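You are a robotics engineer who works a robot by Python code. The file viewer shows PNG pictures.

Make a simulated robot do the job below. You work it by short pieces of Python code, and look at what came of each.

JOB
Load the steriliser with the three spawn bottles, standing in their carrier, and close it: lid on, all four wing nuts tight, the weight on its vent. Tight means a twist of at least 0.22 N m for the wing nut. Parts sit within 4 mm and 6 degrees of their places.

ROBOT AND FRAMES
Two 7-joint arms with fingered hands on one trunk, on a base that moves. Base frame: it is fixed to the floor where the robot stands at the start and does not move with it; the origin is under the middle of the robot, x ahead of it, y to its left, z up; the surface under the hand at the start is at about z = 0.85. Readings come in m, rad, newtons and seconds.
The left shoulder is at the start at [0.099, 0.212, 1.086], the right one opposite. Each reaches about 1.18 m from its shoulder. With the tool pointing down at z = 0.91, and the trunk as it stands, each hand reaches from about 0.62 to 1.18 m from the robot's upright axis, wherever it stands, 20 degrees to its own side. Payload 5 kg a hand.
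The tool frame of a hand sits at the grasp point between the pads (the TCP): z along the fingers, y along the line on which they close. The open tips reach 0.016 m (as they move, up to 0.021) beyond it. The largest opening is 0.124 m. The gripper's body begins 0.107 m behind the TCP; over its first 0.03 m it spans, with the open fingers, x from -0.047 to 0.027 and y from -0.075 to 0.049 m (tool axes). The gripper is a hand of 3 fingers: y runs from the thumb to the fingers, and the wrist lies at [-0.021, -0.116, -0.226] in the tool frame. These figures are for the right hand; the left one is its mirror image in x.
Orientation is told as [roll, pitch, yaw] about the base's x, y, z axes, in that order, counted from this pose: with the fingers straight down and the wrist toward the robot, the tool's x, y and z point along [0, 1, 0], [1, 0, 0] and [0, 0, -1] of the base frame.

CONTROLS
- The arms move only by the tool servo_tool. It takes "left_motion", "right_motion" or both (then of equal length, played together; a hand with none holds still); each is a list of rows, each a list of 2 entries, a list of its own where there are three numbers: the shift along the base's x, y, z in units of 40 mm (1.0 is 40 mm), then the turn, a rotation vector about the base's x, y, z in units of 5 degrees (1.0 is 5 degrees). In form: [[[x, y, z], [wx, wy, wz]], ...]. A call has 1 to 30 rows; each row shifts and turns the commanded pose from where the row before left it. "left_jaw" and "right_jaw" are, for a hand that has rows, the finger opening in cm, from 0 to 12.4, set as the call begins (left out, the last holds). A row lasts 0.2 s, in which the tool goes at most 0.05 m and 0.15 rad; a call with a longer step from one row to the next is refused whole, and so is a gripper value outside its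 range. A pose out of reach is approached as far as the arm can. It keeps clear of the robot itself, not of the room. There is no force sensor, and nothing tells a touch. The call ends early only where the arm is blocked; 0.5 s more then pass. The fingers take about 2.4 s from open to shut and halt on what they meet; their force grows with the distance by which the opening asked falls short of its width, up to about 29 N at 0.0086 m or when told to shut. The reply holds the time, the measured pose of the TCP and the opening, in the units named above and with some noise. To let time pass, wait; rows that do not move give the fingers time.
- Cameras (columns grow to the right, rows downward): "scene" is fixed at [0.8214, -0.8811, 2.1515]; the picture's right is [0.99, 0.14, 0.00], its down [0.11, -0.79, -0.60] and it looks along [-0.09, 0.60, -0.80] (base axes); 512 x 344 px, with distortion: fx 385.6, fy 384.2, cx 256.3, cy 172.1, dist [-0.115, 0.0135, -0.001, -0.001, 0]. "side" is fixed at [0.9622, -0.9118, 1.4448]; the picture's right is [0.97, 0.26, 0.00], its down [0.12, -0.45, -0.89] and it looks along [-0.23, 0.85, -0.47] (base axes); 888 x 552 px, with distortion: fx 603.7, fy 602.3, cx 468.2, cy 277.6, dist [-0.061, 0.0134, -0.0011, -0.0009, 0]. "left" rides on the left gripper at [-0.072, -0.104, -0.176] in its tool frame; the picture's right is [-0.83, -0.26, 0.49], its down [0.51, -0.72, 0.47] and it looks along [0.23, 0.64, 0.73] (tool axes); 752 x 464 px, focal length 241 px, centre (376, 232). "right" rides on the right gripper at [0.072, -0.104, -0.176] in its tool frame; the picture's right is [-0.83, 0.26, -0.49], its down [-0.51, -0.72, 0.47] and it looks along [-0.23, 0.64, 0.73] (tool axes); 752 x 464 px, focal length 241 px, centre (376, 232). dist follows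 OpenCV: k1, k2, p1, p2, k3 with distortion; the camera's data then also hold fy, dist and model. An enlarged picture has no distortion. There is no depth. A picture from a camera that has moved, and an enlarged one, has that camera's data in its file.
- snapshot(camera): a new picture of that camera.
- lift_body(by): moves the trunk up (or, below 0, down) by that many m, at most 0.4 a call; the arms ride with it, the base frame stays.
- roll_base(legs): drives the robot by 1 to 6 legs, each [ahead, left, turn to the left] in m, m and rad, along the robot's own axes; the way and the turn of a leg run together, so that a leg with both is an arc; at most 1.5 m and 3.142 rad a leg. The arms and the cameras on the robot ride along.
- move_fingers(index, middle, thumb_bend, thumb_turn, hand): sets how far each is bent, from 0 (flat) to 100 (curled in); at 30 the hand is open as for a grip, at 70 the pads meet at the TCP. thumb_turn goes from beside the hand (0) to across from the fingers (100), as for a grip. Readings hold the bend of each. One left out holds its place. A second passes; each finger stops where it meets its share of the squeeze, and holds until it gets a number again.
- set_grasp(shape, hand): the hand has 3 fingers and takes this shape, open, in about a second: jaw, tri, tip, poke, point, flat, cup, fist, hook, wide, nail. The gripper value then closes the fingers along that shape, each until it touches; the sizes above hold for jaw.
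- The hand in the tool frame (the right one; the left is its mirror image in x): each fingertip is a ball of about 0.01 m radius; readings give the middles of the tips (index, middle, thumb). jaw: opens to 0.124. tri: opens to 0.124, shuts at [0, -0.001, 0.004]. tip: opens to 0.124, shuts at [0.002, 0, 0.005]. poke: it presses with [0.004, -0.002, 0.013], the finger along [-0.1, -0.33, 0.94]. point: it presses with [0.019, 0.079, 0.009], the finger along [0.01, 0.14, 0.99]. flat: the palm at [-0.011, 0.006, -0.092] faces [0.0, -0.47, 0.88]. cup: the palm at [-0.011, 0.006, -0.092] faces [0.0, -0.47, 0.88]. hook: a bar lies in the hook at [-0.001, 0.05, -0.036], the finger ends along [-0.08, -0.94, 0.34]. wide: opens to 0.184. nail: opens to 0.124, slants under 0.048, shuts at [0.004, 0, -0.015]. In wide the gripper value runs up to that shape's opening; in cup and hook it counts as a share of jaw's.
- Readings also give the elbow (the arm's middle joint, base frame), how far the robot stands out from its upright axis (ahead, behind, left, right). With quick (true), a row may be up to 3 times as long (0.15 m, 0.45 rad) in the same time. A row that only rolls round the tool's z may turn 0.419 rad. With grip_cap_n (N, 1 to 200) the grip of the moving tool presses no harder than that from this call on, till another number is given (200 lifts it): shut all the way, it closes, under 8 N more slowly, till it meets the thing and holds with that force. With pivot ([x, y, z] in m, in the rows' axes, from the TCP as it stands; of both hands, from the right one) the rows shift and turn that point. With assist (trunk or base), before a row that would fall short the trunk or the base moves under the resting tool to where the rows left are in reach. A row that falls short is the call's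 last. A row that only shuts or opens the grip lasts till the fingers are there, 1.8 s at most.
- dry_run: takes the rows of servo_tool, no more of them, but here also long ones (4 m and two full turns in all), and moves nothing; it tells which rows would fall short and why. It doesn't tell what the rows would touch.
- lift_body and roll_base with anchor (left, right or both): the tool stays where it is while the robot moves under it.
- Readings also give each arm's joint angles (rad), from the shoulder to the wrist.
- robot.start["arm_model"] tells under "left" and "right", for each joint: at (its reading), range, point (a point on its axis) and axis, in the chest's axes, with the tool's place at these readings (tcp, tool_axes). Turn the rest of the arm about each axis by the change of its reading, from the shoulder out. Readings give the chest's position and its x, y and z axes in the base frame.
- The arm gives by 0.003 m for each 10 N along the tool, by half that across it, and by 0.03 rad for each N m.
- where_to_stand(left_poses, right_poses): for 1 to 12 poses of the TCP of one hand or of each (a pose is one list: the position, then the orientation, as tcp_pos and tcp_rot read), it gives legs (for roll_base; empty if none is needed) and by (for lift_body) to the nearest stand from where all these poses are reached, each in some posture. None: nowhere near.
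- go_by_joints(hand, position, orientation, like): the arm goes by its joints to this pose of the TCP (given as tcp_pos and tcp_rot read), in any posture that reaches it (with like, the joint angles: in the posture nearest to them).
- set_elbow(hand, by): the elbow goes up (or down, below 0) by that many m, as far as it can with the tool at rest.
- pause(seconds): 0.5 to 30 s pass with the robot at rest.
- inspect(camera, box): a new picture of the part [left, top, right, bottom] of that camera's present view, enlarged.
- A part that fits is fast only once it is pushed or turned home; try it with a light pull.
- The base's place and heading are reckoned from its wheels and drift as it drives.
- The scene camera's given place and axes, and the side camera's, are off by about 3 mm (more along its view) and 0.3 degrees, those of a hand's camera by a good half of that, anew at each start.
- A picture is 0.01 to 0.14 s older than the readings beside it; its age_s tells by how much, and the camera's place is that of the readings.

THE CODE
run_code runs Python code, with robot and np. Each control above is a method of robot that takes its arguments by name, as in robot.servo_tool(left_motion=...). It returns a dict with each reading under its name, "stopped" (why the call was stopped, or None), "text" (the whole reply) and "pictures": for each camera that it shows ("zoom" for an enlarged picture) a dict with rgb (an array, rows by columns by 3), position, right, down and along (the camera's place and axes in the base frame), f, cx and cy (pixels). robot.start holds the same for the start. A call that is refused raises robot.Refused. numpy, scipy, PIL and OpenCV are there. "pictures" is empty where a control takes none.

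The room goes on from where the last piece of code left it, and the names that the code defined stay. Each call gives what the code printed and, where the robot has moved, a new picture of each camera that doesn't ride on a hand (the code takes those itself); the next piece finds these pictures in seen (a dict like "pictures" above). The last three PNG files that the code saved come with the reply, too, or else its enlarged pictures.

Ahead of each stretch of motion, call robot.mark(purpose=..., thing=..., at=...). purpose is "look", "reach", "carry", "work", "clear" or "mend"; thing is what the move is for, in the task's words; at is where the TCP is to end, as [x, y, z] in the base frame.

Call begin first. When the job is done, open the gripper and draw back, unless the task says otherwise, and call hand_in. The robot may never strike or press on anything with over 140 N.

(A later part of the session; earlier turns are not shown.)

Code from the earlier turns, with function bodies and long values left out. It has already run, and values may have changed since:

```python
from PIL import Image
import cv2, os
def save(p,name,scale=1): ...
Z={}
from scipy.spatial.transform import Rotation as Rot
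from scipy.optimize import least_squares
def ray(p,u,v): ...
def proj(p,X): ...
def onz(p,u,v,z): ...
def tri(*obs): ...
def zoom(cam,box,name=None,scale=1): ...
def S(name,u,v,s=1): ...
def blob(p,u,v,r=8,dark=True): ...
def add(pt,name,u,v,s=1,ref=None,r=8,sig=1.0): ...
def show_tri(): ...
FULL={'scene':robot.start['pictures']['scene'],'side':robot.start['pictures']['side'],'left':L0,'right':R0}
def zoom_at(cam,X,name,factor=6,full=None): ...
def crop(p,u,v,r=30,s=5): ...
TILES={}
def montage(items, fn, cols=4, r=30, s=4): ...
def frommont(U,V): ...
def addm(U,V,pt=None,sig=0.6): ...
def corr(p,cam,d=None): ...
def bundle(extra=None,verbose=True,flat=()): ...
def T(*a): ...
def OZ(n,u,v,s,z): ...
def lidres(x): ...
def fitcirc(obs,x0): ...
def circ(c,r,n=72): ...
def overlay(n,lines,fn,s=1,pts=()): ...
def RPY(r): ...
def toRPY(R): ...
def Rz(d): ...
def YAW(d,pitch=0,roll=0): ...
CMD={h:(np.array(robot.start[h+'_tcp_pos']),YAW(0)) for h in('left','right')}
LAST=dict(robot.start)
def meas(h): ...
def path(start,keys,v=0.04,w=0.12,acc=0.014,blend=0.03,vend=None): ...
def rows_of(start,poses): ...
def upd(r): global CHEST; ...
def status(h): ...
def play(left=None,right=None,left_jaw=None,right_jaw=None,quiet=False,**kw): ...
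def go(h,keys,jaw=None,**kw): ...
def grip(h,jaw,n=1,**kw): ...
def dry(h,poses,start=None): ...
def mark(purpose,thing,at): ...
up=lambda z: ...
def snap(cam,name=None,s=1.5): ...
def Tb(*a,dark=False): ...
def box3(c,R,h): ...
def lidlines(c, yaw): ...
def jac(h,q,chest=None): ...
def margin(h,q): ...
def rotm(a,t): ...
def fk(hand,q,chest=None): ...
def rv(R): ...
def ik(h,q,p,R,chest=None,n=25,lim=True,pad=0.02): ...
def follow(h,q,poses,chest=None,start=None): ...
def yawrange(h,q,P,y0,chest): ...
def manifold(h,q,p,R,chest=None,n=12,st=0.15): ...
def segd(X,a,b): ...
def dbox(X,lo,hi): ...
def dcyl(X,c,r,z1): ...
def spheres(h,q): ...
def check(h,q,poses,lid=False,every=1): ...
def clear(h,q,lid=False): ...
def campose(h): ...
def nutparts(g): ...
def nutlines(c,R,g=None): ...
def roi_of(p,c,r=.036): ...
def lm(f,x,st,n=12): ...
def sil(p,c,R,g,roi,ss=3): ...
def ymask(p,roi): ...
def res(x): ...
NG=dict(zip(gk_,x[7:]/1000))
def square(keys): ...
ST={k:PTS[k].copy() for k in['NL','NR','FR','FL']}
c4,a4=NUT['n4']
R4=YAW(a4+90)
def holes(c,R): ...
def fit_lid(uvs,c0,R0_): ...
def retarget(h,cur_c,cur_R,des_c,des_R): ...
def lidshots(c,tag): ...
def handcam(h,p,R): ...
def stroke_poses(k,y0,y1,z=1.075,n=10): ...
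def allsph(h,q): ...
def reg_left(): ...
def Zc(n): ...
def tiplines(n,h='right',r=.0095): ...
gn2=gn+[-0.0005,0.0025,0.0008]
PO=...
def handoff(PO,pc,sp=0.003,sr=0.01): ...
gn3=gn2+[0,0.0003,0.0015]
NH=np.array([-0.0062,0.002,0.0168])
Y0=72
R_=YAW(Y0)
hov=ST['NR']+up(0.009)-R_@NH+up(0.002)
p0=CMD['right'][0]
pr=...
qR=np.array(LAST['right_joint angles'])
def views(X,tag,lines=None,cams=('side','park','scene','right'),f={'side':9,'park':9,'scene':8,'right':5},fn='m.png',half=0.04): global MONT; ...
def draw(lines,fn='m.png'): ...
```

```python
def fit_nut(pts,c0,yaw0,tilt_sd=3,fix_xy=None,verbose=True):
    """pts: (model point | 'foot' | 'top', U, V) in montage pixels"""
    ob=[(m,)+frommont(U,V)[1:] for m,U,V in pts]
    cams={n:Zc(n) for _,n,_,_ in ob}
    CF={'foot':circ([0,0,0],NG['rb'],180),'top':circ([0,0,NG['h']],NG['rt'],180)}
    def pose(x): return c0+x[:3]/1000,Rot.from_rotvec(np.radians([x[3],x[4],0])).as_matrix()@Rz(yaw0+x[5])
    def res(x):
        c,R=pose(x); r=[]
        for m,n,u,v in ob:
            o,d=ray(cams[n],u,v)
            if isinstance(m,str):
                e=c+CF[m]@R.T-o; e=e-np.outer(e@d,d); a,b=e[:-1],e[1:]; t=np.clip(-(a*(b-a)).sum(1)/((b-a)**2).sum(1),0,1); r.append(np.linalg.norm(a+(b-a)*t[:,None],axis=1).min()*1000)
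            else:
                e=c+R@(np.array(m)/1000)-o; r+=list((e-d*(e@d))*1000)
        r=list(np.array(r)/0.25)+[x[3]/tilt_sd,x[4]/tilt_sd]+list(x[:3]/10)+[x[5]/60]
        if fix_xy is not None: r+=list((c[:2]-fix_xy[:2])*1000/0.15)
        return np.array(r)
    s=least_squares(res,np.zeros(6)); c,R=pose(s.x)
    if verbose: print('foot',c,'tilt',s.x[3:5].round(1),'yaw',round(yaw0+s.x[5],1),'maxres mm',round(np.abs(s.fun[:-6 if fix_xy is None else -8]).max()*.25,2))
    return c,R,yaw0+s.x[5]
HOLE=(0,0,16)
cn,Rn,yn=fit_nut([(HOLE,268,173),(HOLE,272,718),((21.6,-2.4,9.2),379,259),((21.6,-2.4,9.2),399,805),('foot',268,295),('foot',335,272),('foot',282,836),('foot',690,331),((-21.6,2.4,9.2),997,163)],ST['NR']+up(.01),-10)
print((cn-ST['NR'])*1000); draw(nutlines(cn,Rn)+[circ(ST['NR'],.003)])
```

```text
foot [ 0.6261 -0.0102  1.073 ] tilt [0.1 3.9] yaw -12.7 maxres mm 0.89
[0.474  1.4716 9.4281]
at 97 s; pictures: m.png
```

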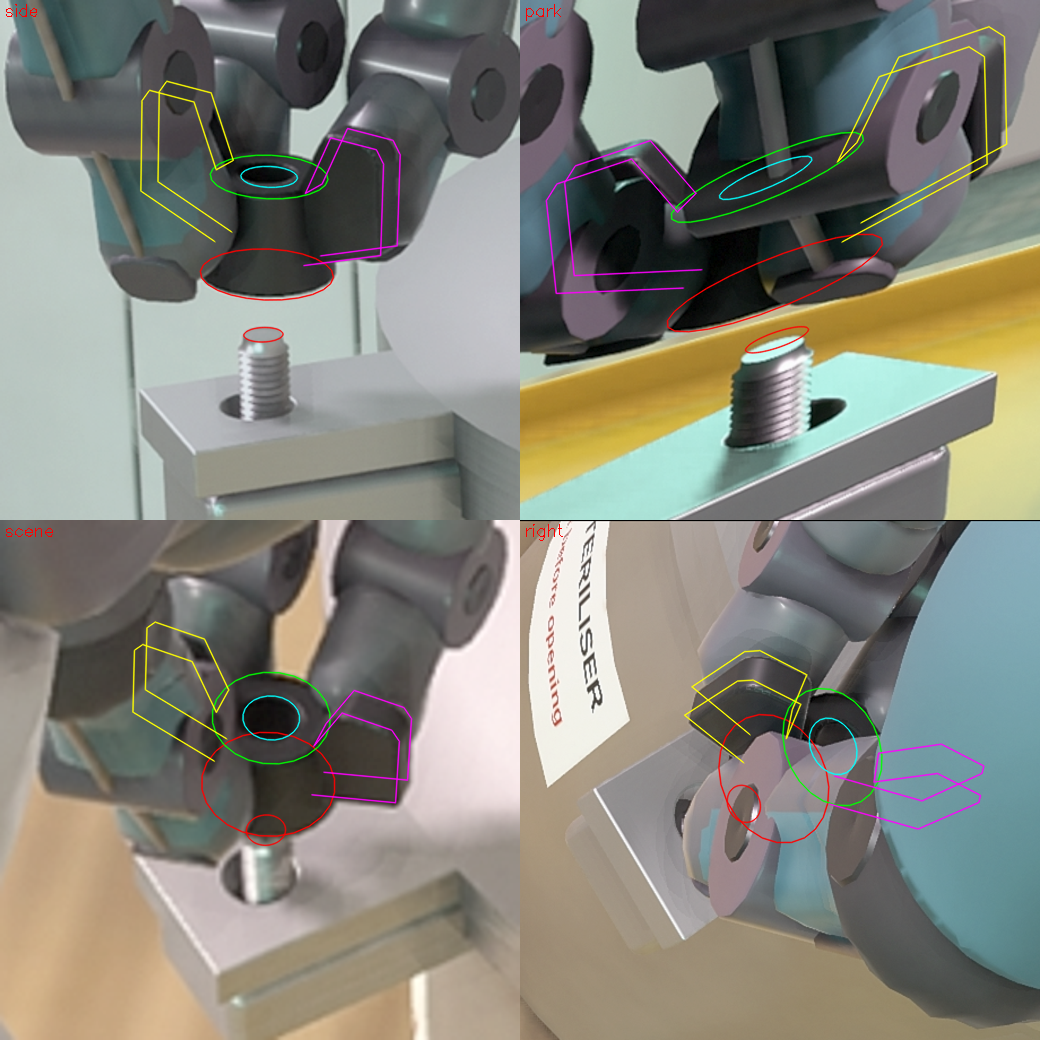

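```python
def regview(X,U,V):
    _,n,u,v=frommont(U,V); d=np.array([u,v])-proj(Zc(n),X)[0]; Z[n]=dict(Z[n]); Z[n]['cx']+=d[0]; Z[n]['cy']+=d[1]
regview(ST['NR'],773,351); regview(ST['NR'],262,334)
cn,Rn,yn=fit_nut([(HOLE,268,173),(HOLE,272,718),((21.6,-2.4,9.2),379,259),((21.6,-2.4,9.2),399,805),('foot',268,295),('foot',335,272),('foot',282,836),('foot',690,331),((-21.6,2.4,9.2),997,163)],ST['NR']+up(.01),-10)
print((cn-ST['NR'])*1000); draw(nutlines(cn,Rn)+[circ(ST['NR'],.003)])
print('in tool',CMD['right'][1].T@(cn-CMD['right'][0]),meas('right')[1].T@(cn-meas('right')[0]))
```

```text
foot [ 0.6262 -0.0106  1.0737] tilt [2.3 4.3] yaw -11.9 maxres mm 1.04
[ 0.5472  1.1356 10.1255]
in tool [-0.0064  0.0032  0.0177] [-0.0051  0.0019  0.0173]
at 97 s; pictures: m.png
```

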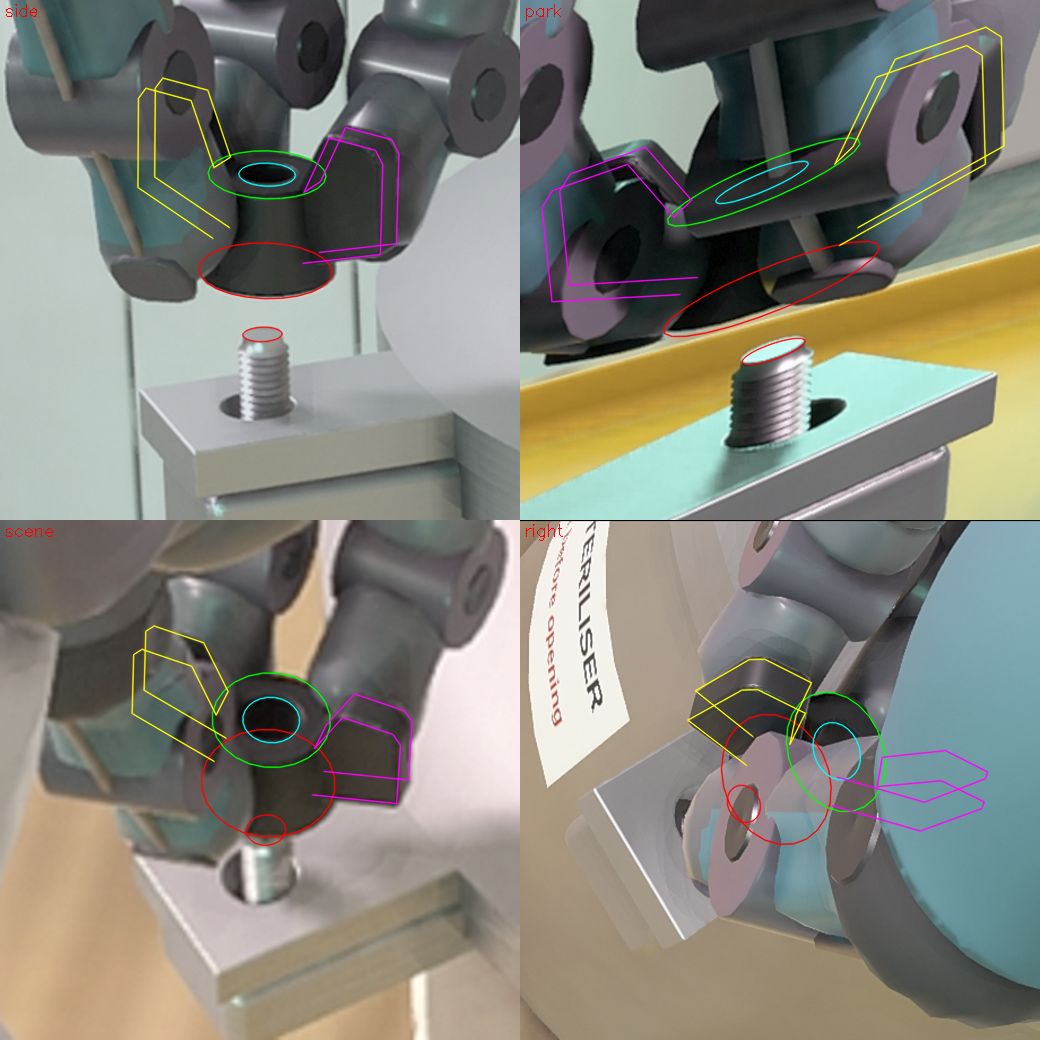

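```python
NH=CMD['right'][1].T@(cn-CMD['right'][0]); S_=ST['NR']
def npose(y,dz,S=None,nh=None): 
    S=S_ if S is None else S; nh=NH if nh is None else nh; R=YAW(y); return (S+up(dz)-R@nh,R)
go('right',[(*npose(Y0,0.004),0.005,0.002),(*npose(Y0,-0.0028),0.003)])
views(S_+up(.006),'15',cams=('side','park'),lines=[circ(S_-up(.0028),NG['rb']),circ(S_+up(.0132),.0043)])
```

```text
t=98.7 right pos [ 0.6191 -0.0123  1.0795] rpy [-0.1 -0.1 72.2] err mm [0.5 0.5 1. ] deg [ 0.09 -0.09  0.25] w 0.008 bend [70.0, 66.0, 68.0, 100.0] q [2.149, 0.703, -1.009, 2.007, 1.724, -1.419, 0.075] elbow [0.4853, -0.4981, 1.0919] stopped None
at 99 s; pictures: scene, side, m.png
```

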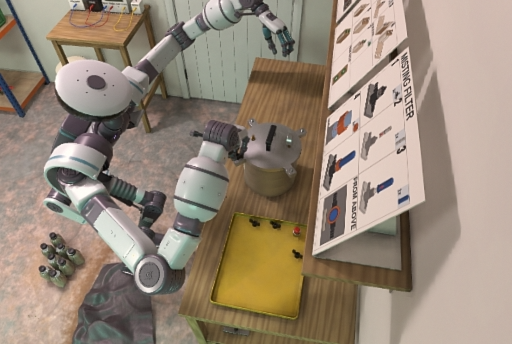

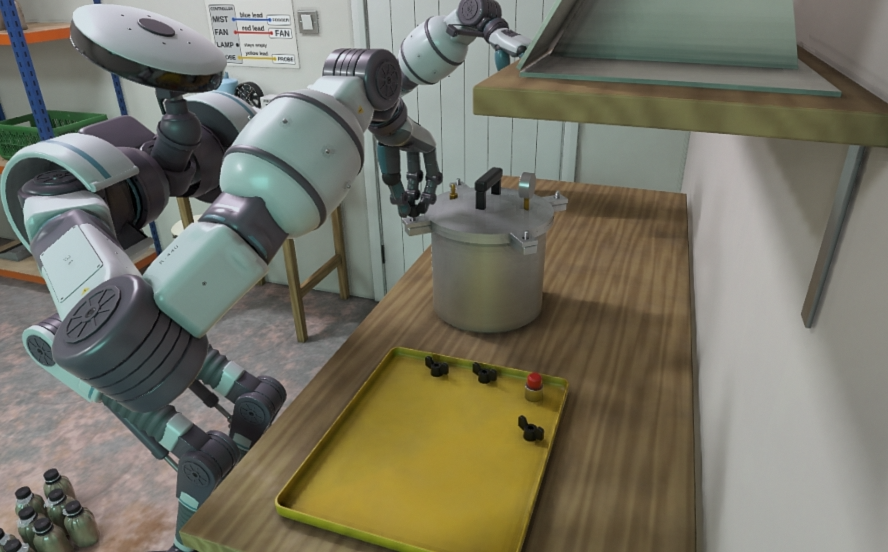

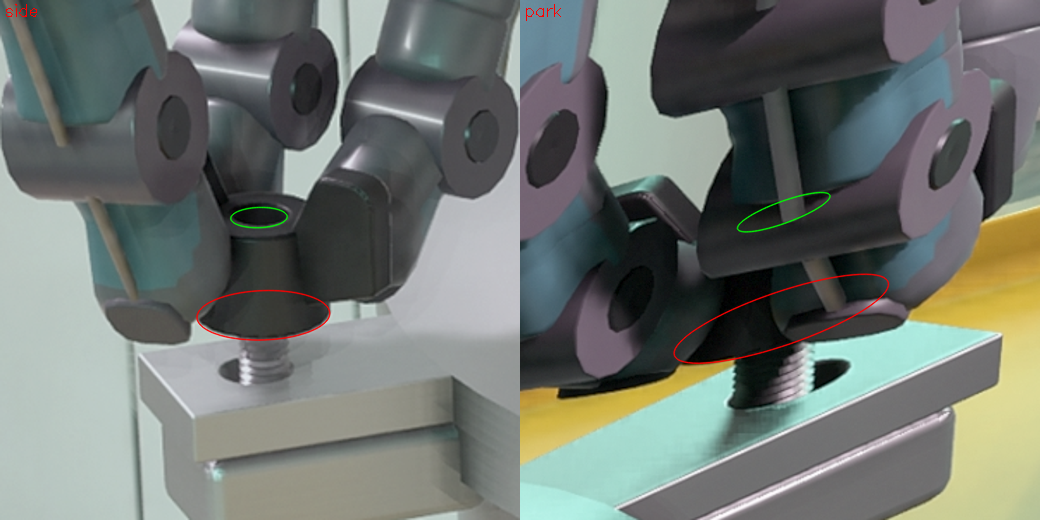

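```python
go('right',[(*npose(Y0,-0.005),0.002)])
views(S_+up(.006),'16',cams=('side','park'),lines=[circ(S_-up(.005),NG['rb']),circ(S_+up(.011),.0043)])
```

```text
t=99.5 right pos [ 0.6188 -0.0132  1.0767] rpy [ 0.1  0.  72.2] err mm [ 0.2 -0.4  0.4] deg [0.02 0.05 0.25] w 0.0065 bend [69.0, 66.0, 68.0, 100.0] q [2.145, 0.705, -1.011, 2.011, 1.721, -1.415, 0.075] elbow [0.4823, -0.5018, 1.0874] stopped None
at 99 s; pictures: scene, side, m.png
```

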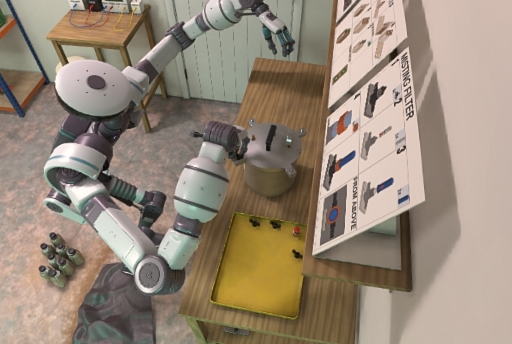

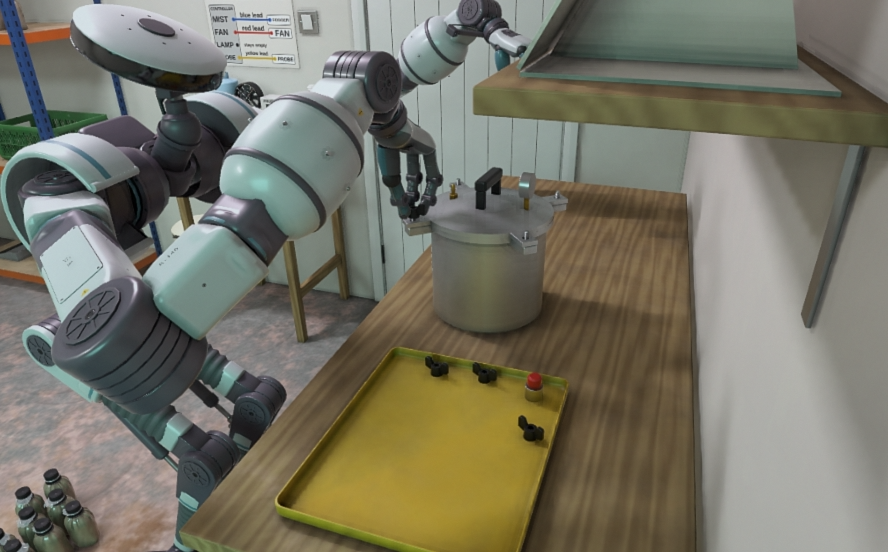

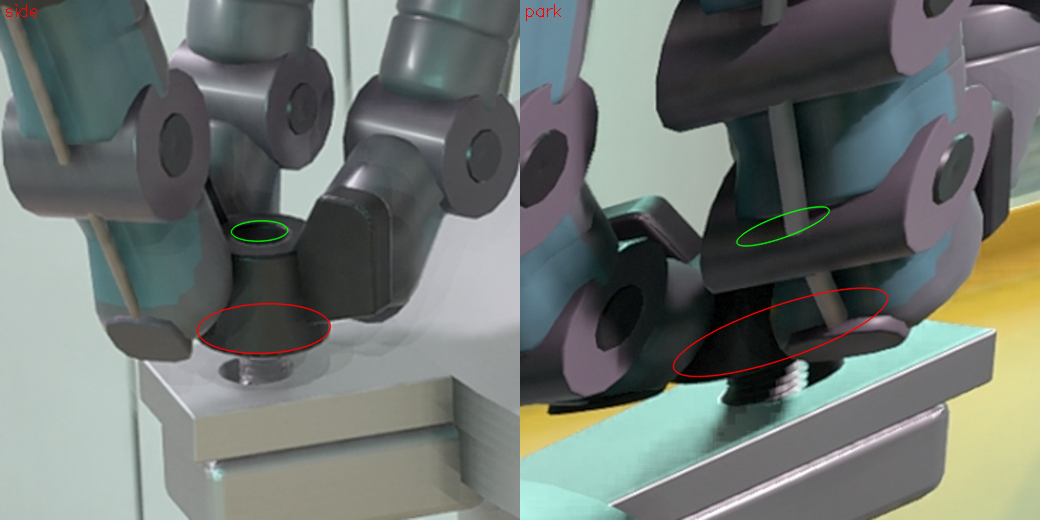

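```python
go('right',[(*npose(Y0,-0.0095),0.0025)])
views(S_+up(.003),'17',cams=('side','park'),lines=[circ(S_-up(.0095),NG['rb']),circ(S_+up(.0065),.0043)])
```

```text
t=100.1 right pos [ 0.6178 -0.0118  1.0753] rpy [-0.1 -0.1 72.2] err mm [-0.8  1.   3.5] deg [ 0.09 -0.09  0.25] w 0.0066 bend [69.0, 66.0, 68.0, 100.0] q [2.14, 0.705, -1.011, 2.012, 1.717, -1.412, 0.073] elbow [0.4818, -0.4996, 1.0876] stopped None
at 100 s; pictures: scene, side, m.png
```

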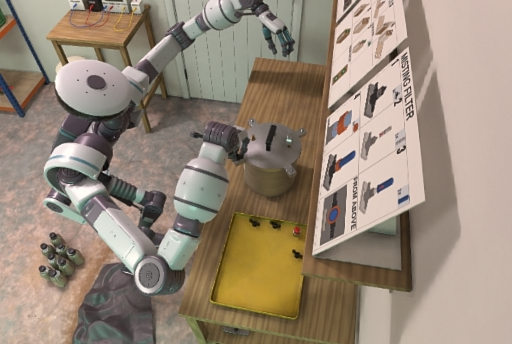

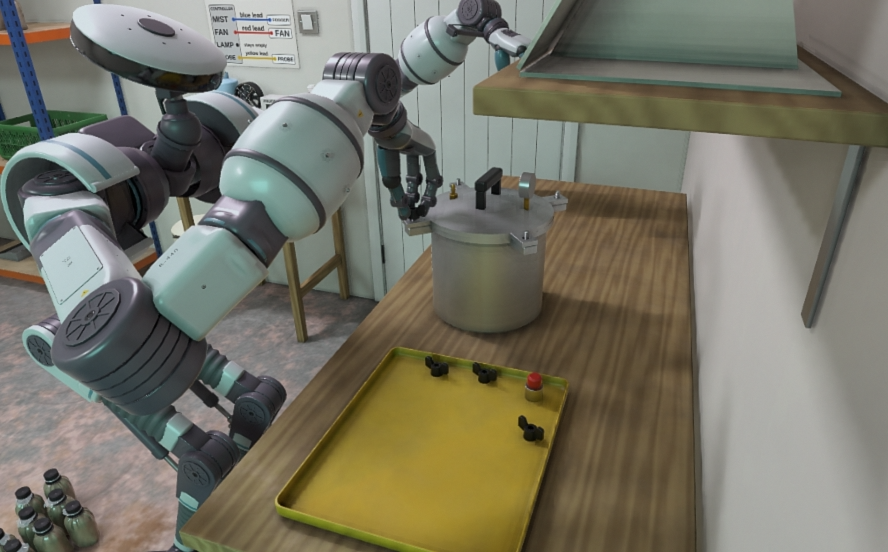

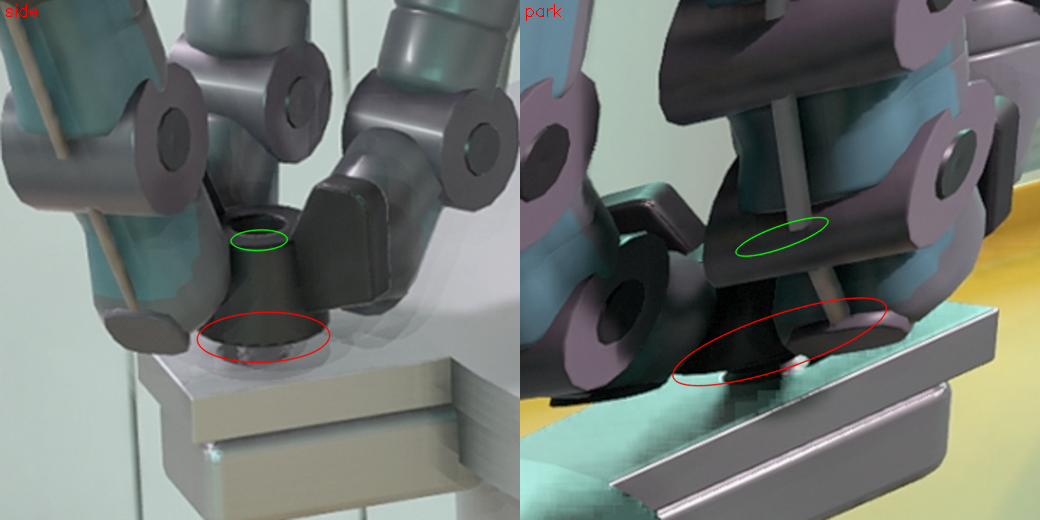

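```python
NHt=np.array([-0.0063,0.002,0.0177]); BIAS=np.array([0.0004,0.0011,0])
def spose(y,dz,nh=None,bias=None):
    nh=NHt if nh is None else nh; b=BIAS if bias is None else bias; R=YAW(y); return (S_+up(dz)-R@nh-b,R)
def ramp(total,vmax,acc):
    n=1
    while True:
        v=np.minimum(np.minimum(acc*(np.arange(n)+.75),acc*(n-np.arange(n)-.25)),vmax)
        if v.sum()>=abs(total): return np.cumsum(v)/v.sum()
        n+=1
def arc(y0,y1,z0,z1,vmax=8.3,acc=4,nh=None,b0=None,b1=None):
    b0=BIAS if b0 is None else b0; b1=b0 if b1 is None else b1
    return [spose(y0+(y1-y0)*t,z0+(z1-z0)*t,nh,b0+(b1-b0)*t) for t in ramp(y1-y0,vmax,acc)]
mark('work','wing nut',spose(-80,-0.009)[0])
a=arc(72,0,-0.0085,-0.0085); dry('right',arc(72,-80,-0.0085,-0.009))
play(right=a); print(LAST['right_fingertips'])
views(S_+up(.003),'18',lines=[circ(S_-up(.0067),NG['rb']),circ(S_+up(.0093),.0043)])
```

```text
every row is in reach
right fingertips at the last pose, as now bent (base frame): [[0.643, -0.019, 1.068], [0.619, -0.029, 1.068], [0.631, 0.003, 1.07]]
t=102.7 right pos [ 0.6235 -0.006   1.0731] rpy [ 0.  -0.1 -0.1] err mm [0.2 0.5 0.3] deg [-0.   -0.11 -0.11] w 0.0075 bend [70.0, 67.0, 68.0, 100.0] q [2.426, 0.609, -1.299, 2.168, 1.295, -1.778, 1.484] elbow [0.4962, -0.4563, 1.1904] stopped None
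[[0.0086, 0.0094, 0.0039], [-0.0151, 0.0146, 0.0045], [-0.0008, -0.0149, 0.0032]]
at 103 s; pictures: scene, side, m.png
```

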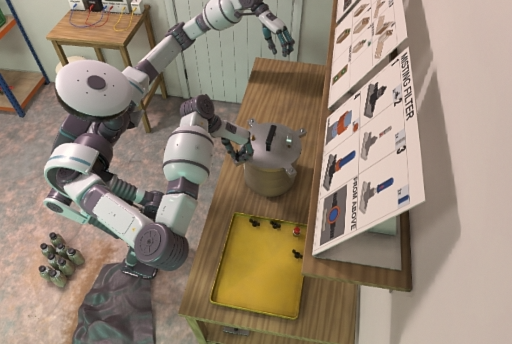

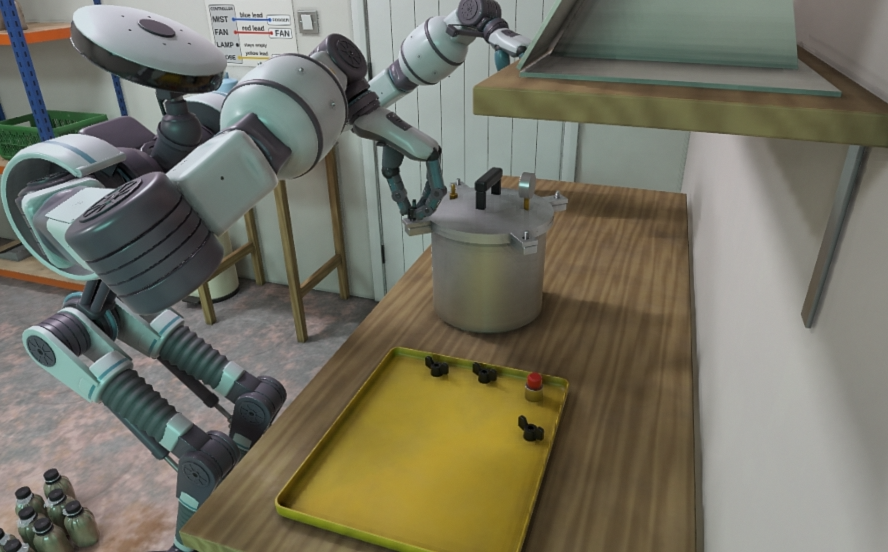

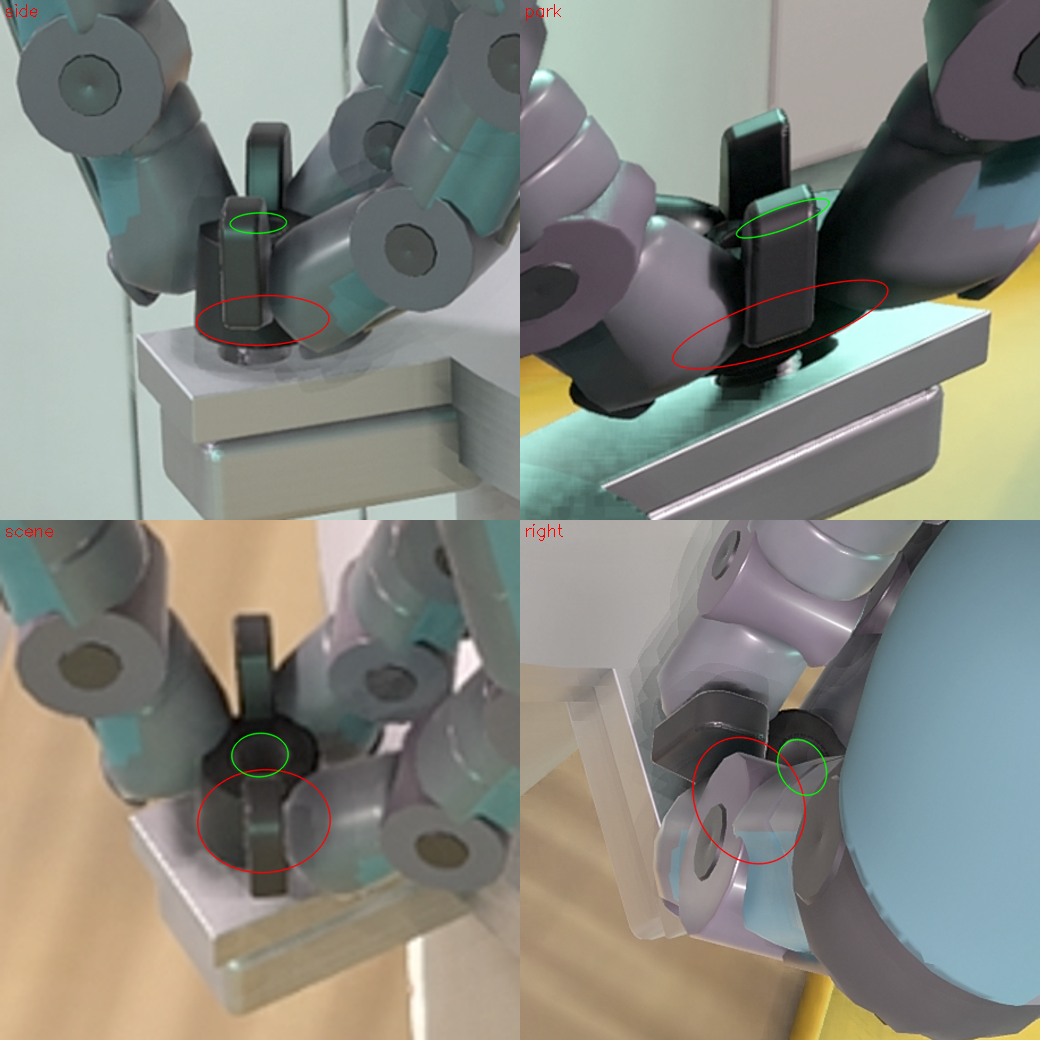

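```python
play(right=arc(0,-80,-0.0085,-0.009)); print(LAST['right_fingertips'])
views(S_+up(.003),'19',lines=[circ(S_-up(.008),NG['rb']),circ(S_+up(.008),.0043)])
```

```text
t=105.4 right pos [ 0.6312 -0.0095  1.0737] rpy [ -0.1  -0.1 -80.4] err mm [0.1 0.2 1.4] deg [-0.12  0.04 -0.39] w 0.0073 bend [70.0, 67.0, 68.0, 100.0] q [2.827, 0.312, -1.819, 1.824, 1.911, -2.011, 2.758] elbow [0.4795, -0.3274, 1.3523] stopped None
[[0.0079, 0.0088, 0.0042], [-0.0146, 0.015, 0.0058], [0.0005, -0.0142, 0.0024]]
at 105 s; pictures: scene, side, m.png
```

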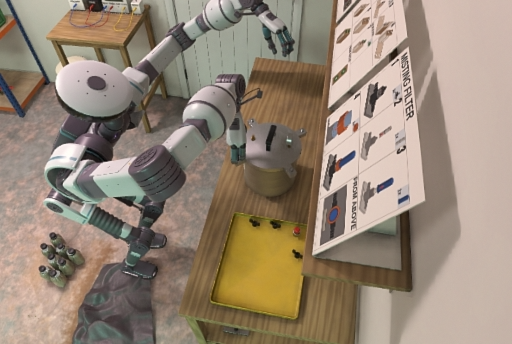

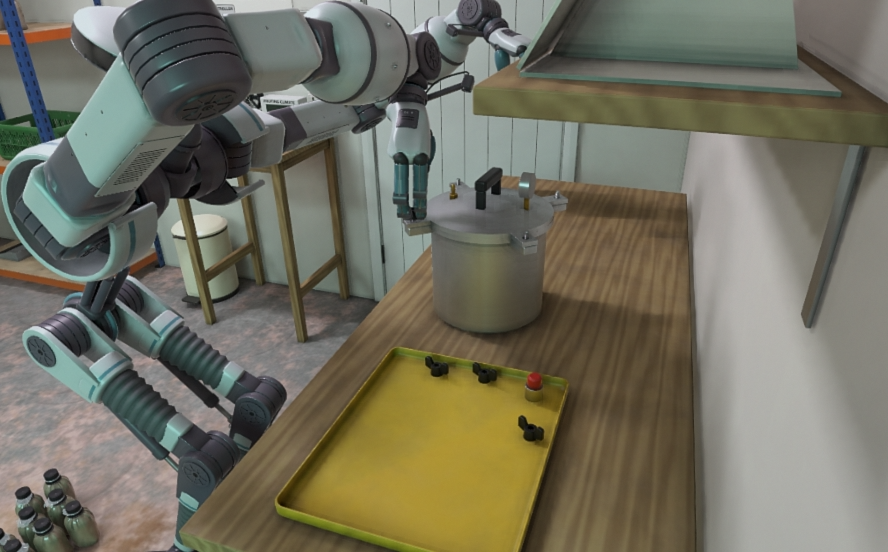

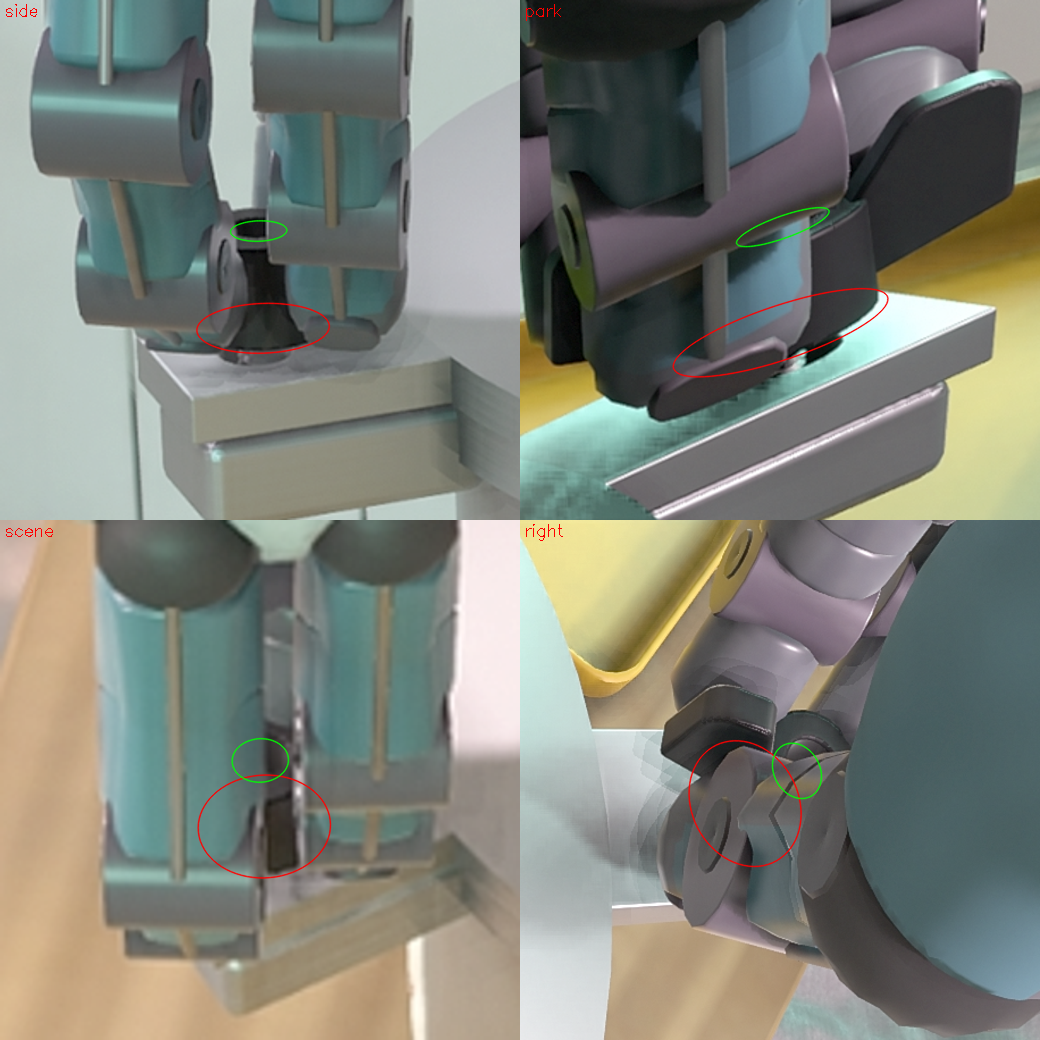

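```python
TH=np.array([-0.0008,-0.0458,0.0039]); RC=0.0222
def tpose(y,phi,r,z,bias=None):
    b=BIAS if bias is None else bias; R=YAW(y)
    return (np.r_[S_[:2]+r*np.array([np.cos(np.radians(phi)),np.sin(np.radians(phi))]),z]-R@TH-b,R)
def sm(t): t=np.clip(t,0,1); return t*t*(3-2*t)
def crank_path(y_end,phi_end,z0,z1,hold=2,ntr=8,vmax=23):
    p,R=CMD['right']; y0=np.degrees(toRPY(R)[2]); th=p+BIAS+R@TH; d=th[:2]-S_[:2]; r0=np.linalg.norm(d); ph0=np.degrees(np.arctan2(d[1],d[0]))
    ph0=y0+180+((ph0-y0)%360-180)
    out=[(p,R)]*hold
    fr=np.r_[np.zeros(ntr-4),ramp(phi_end-ph0,vmax,4.5)]
    ny=max(ntr,int(np.ceil(abs(y_end-y0)/7.5))+2); yr=np.r_[ramp(y_end-y0,8.3,4) if abs(y_end-y0)>1 else [1.],np.ones(60)]
    for i,f in enumerate(fr):
        t=sm((i+1)/ntr)
        out.append(tpose(y0+(y_end-y0)*yr[i],ph0+(phi_end-ph0)*f,r0+(RC-r0)*t,th[2]+(z0-th[2])*t+(z1-z0)*f))
    return out,ph0
cp,ph0=crank_path(-32,53-395,1.0748,1.0718); print(len(cp),ph0)
for p,R in cp[:14]:
    d=(p+BIAS+R@TH-S_); print(round(np.degrees(toRPY(R)[2])),round(np.degrees(np.arctan2(d[1],d[0]))),round(np.linalg.norm(d[:2])*1000,1),end=' | ')
qR=np.array(LAST['right_joint angles']); check('right',qR,cp,lid=True); dry('right',cp[:30])
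F=np.array([p+R@np.array(v) for p,R in cp for v in([.009,.045,.005],[-.016,.045,.005],[.009,.072,-.04],[-.016,.072,-.04])]); print(F.min(0),F.max(0))
```

```text
30 93.43625459125622
-80 93 48.1 | -80 93 48.1 | -77 93 47.0 | -71 93 44.1 | -63 93 39.9 | -56 93 35.2 | -49 90 30.4 | -41 82 26.2 | -35 70 23.3 | -32 54 22.2 | -32 33 22.2 | -32 11 22.2 | -32 -12 22.2 | -32 -34 22.2 | right ik err 0.0002 margin 0.02 {'shelf': 0.21, 'table': 0.357, 'pot': 0.117, 'lid': 0.093} qend [ 2.8084  0.509  -1.7816  1.9696  1.4922 -1.7032  1.9253] elbow [ 0.4604 -0.4131  1.3282]
every row is in reach
right fingertips at the last pose, as now bent (base frame): [[0.698, -0.027, 1.071], [0.691, -0.05, 1.07], [0.675, -0.021, 1.072]]
[ 0.6232 -0.1099  1.0673] [ 0.7522 -0.0308  1.1184]
at 105 s; pictures: scene, side
```

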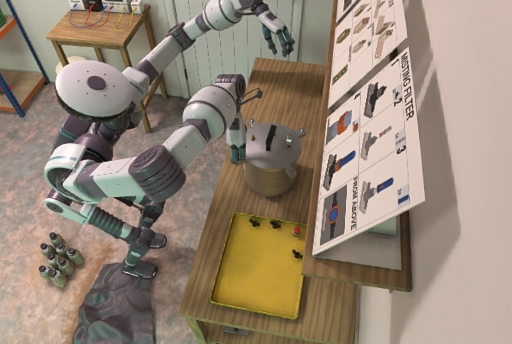

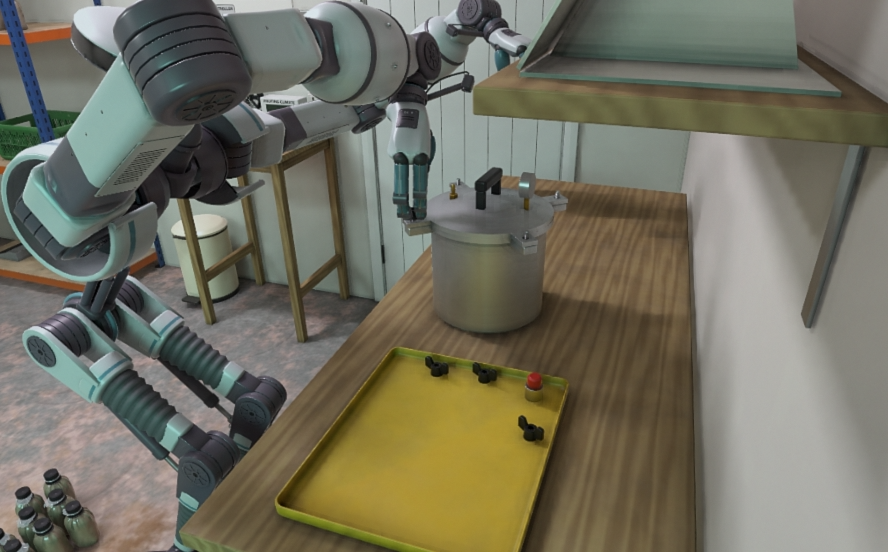

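```python
mark('work','wing nut',cp[-1][0])
cp1,_=crank_path(-32,-100,1.0748,1.0736)
play(right=cp1,right_jaw=7.0); print(LAST['right_fingertips'])
views(S_+up(.003),'20',lines=nutlines(S_-up(.009),Rz(-137)))
```

```text
t=111.5 right pos [ 0.6624 -0.0595  1.0788] rpy [  0.    0.1 -32. ] err mm [ 1.7 -1.2  1.3] deg [0.03 0.05 0.03] w 0.07 bend [48.0, 47.0, 47.0, 100.0] q [2.803, 0.583, -1.742, 2.049, 1.491, -1.744, 1.93] elbow [0.4466, -0.4455, 1.3153] stopped None
[[0.0081, 0.0436, 0.0047], [-0.0157, 0.0451, 0.005], [-0.0008, -0.0448, 0.0038]]
at 112 s; pictures: scene, side, m.png
```

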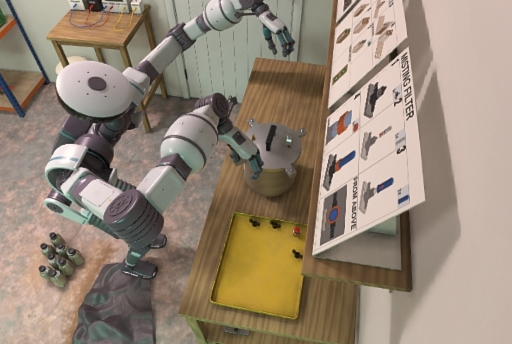

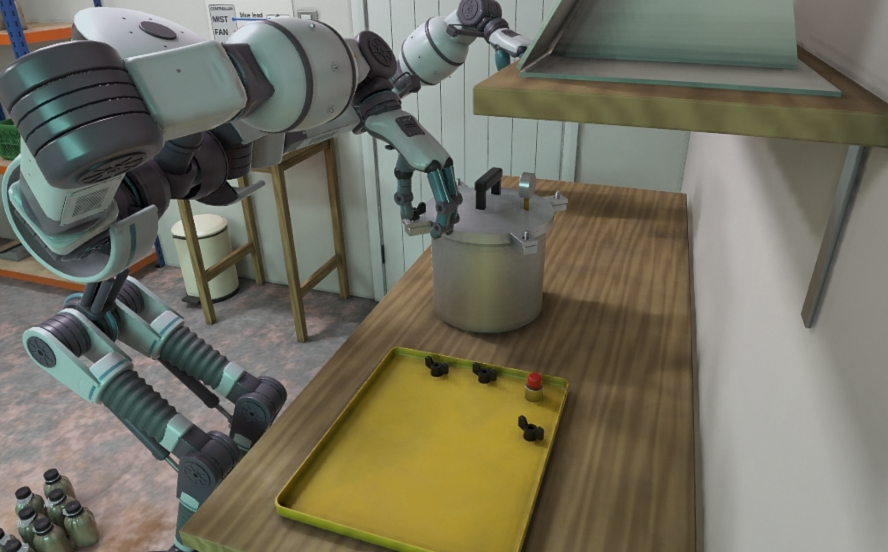

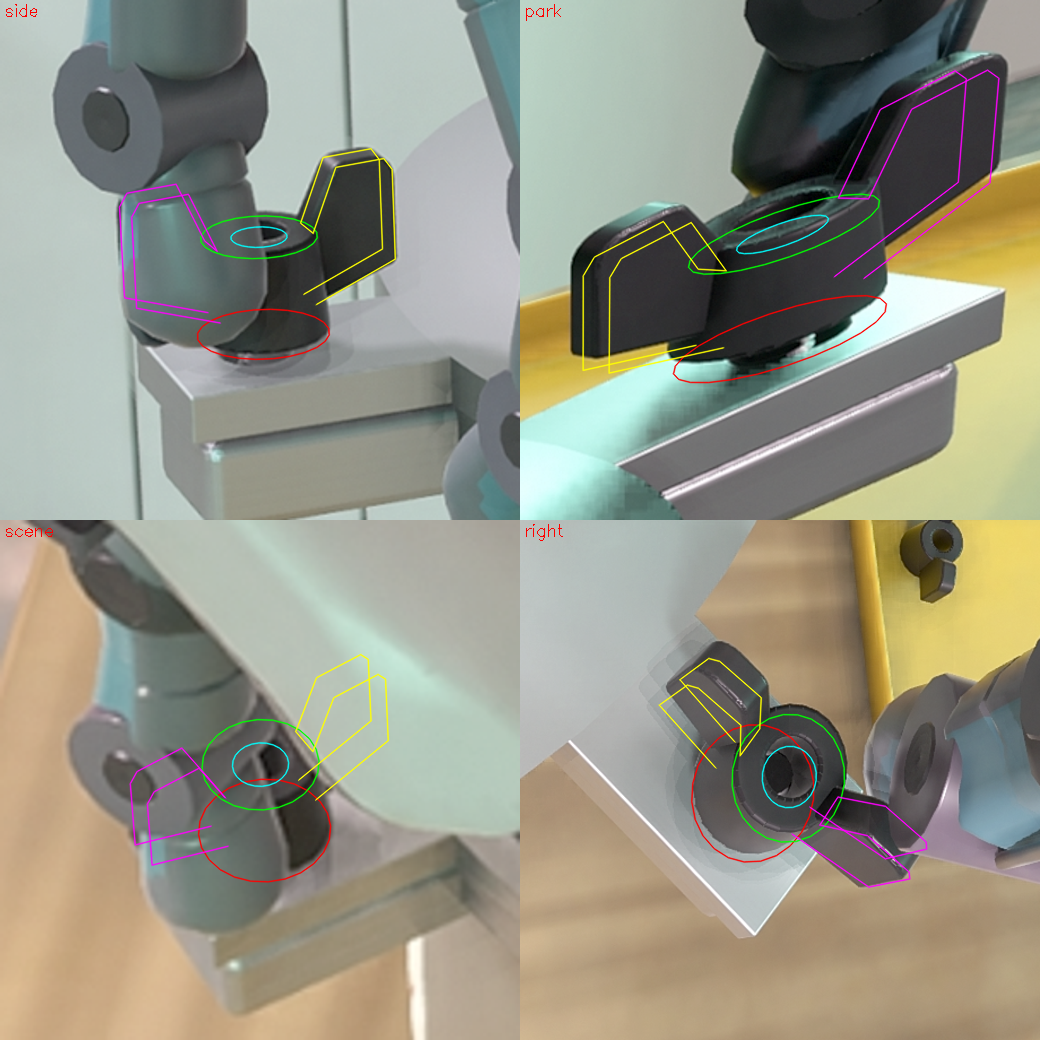

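```python
def nut_h(pts,yaw0,dz0=-0.009):
    c,R,y=fit_nut(pts,S_+up(dz0),yaw0,tilt_sd=0.05,fix_xy=S_,verbose=False); print('dz mm',round((c[2]-S_[2])*1000,2),'wing',round(y,1)); return c,y
nut_h([((-21.6,2.4,9.2),396,259),('top',275,211),('foot',290,352),('top',275,253)],-139)
def circle_path(y,ph0,ph1,z0,z1,vmax=23): return [tpose(y,ph0+(ph1-ph0)*f,RC,z0+(z1-z0)*f) for f in ramp(ph1-ph0,vmax,4.5)]
play(right=circle_path(-32,-100,-400,1.0736,1.0715)); print(LAST['right_fingertips'])
views(S_+up(.003),'21',lines=nutlines(S_-up(.0106),Rz(-78)))
```

```text
dz mm -8.36 wing -140.9
t=115.9 right pos [ 0.6824 -0.0505  1.0763] rpy [ -0.    0.1 -32. ] err mm [0.9 0.2 0.9] deg [0.06 0.1  0.03] w 0.0693 bend [48.0, 47.0, 48.0, 100.0] q [2.796, 0.555, -1.759, 1.995, 1.477, -1.723, 1.909] elbow [0.4543, -0.4351, 1.3153] stopped None
[[0.0081, 0.0436, 0.0047], [-0.0157, 0.0451, 0.005], [-0.0005, -0.0441, 0.004]]
at 116 s; pictures: scene, side, m.png
```

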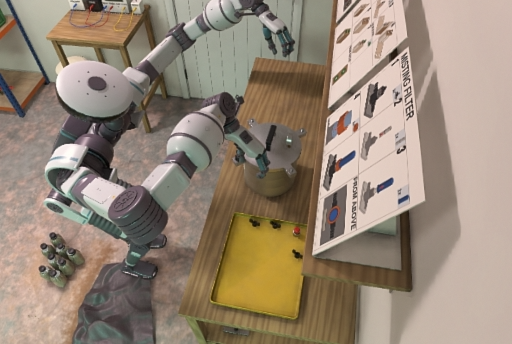

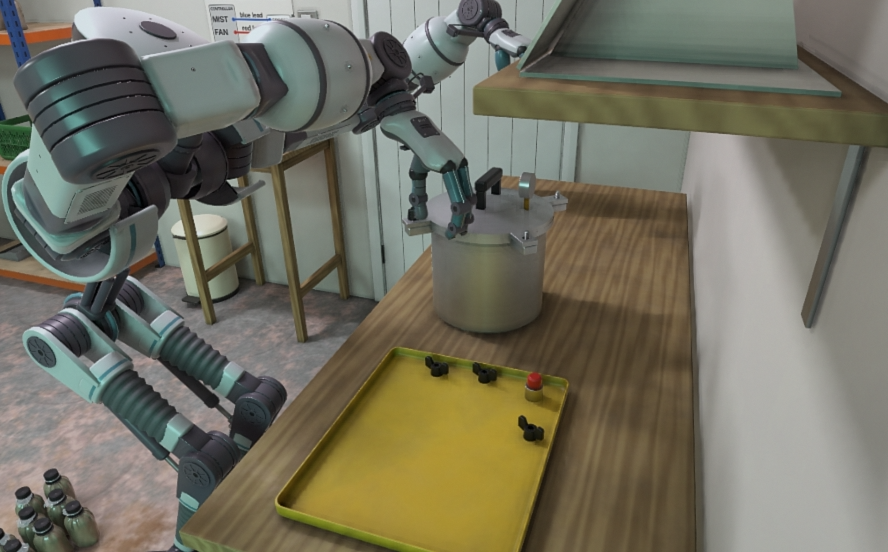

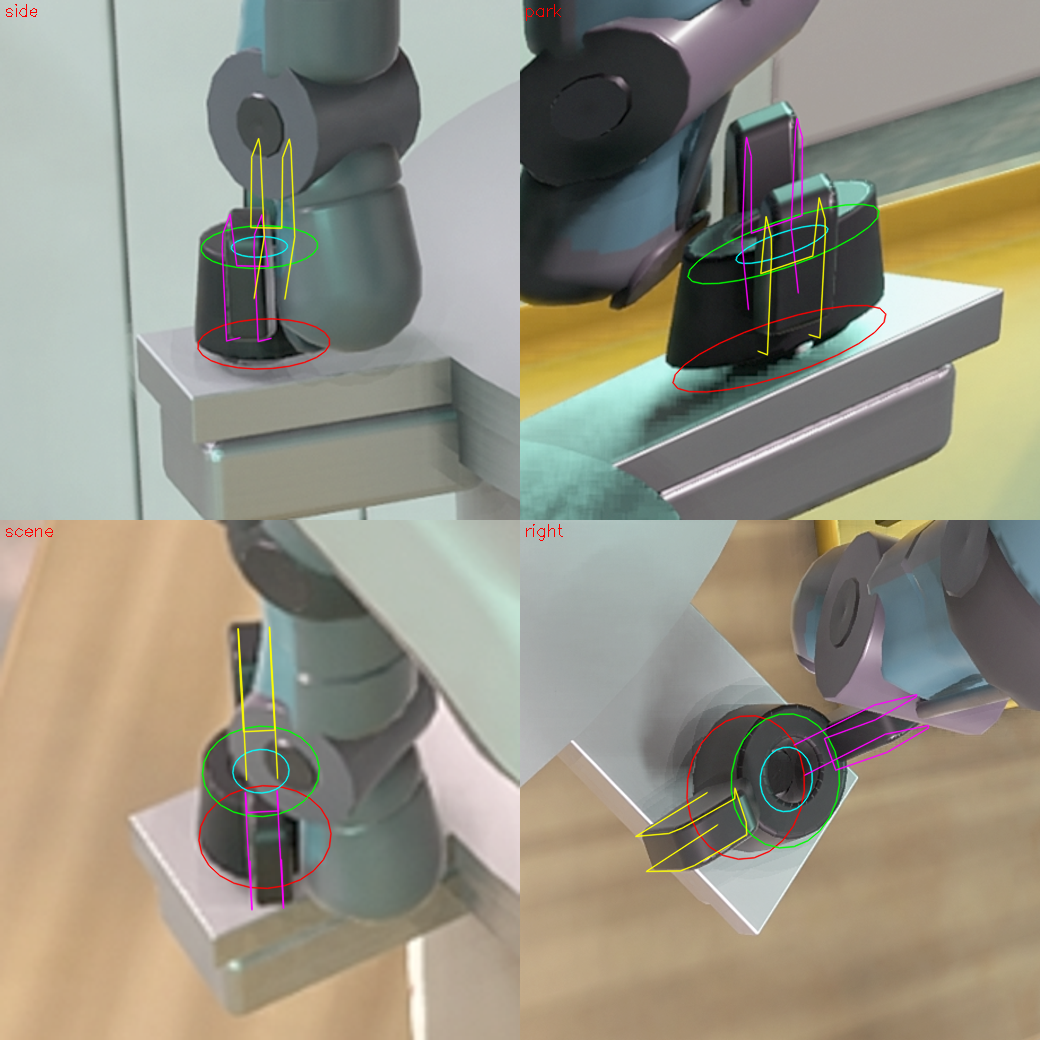

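```python
nut_h([('foot',262,361),('top',235,226),((21.6,-2.4,9.2),229,338),((21.6,2.4,9.2),268,337)],-75)
play(right=circle_path(-32,-40,-40-440,1.0715,1.0700)); print(LAST['right_fingertips'])
views(S_+up(.003),'22',lines=nutlines(S_-up(.0115),Rz(-157)))
```

```text
dz mm -9.93 wing -75.3
t=121.1 right pos [ 0.6556 -0.0571  1.0744] rpy [  0.1   0.1 -31.9] err mm [ 2.2 -1.5  0.5] deg [0.16 0.04 0.09] w 0.0706 bend [48.0, 47.0, 47.0, 100.0] q [2.808, 0.581, -1.747, 2.07, 1.496, -1.74, 1.951] elbow [0.4466, -0.4449, 1.3186] stopped None
[[0.0081, 0.0436, 0.0047], [-0.0157, 0.0451, 0.005], [-0.0019, -0.0468, 0.0039]]
at 121 s; pictures: scene, side, m.png
```

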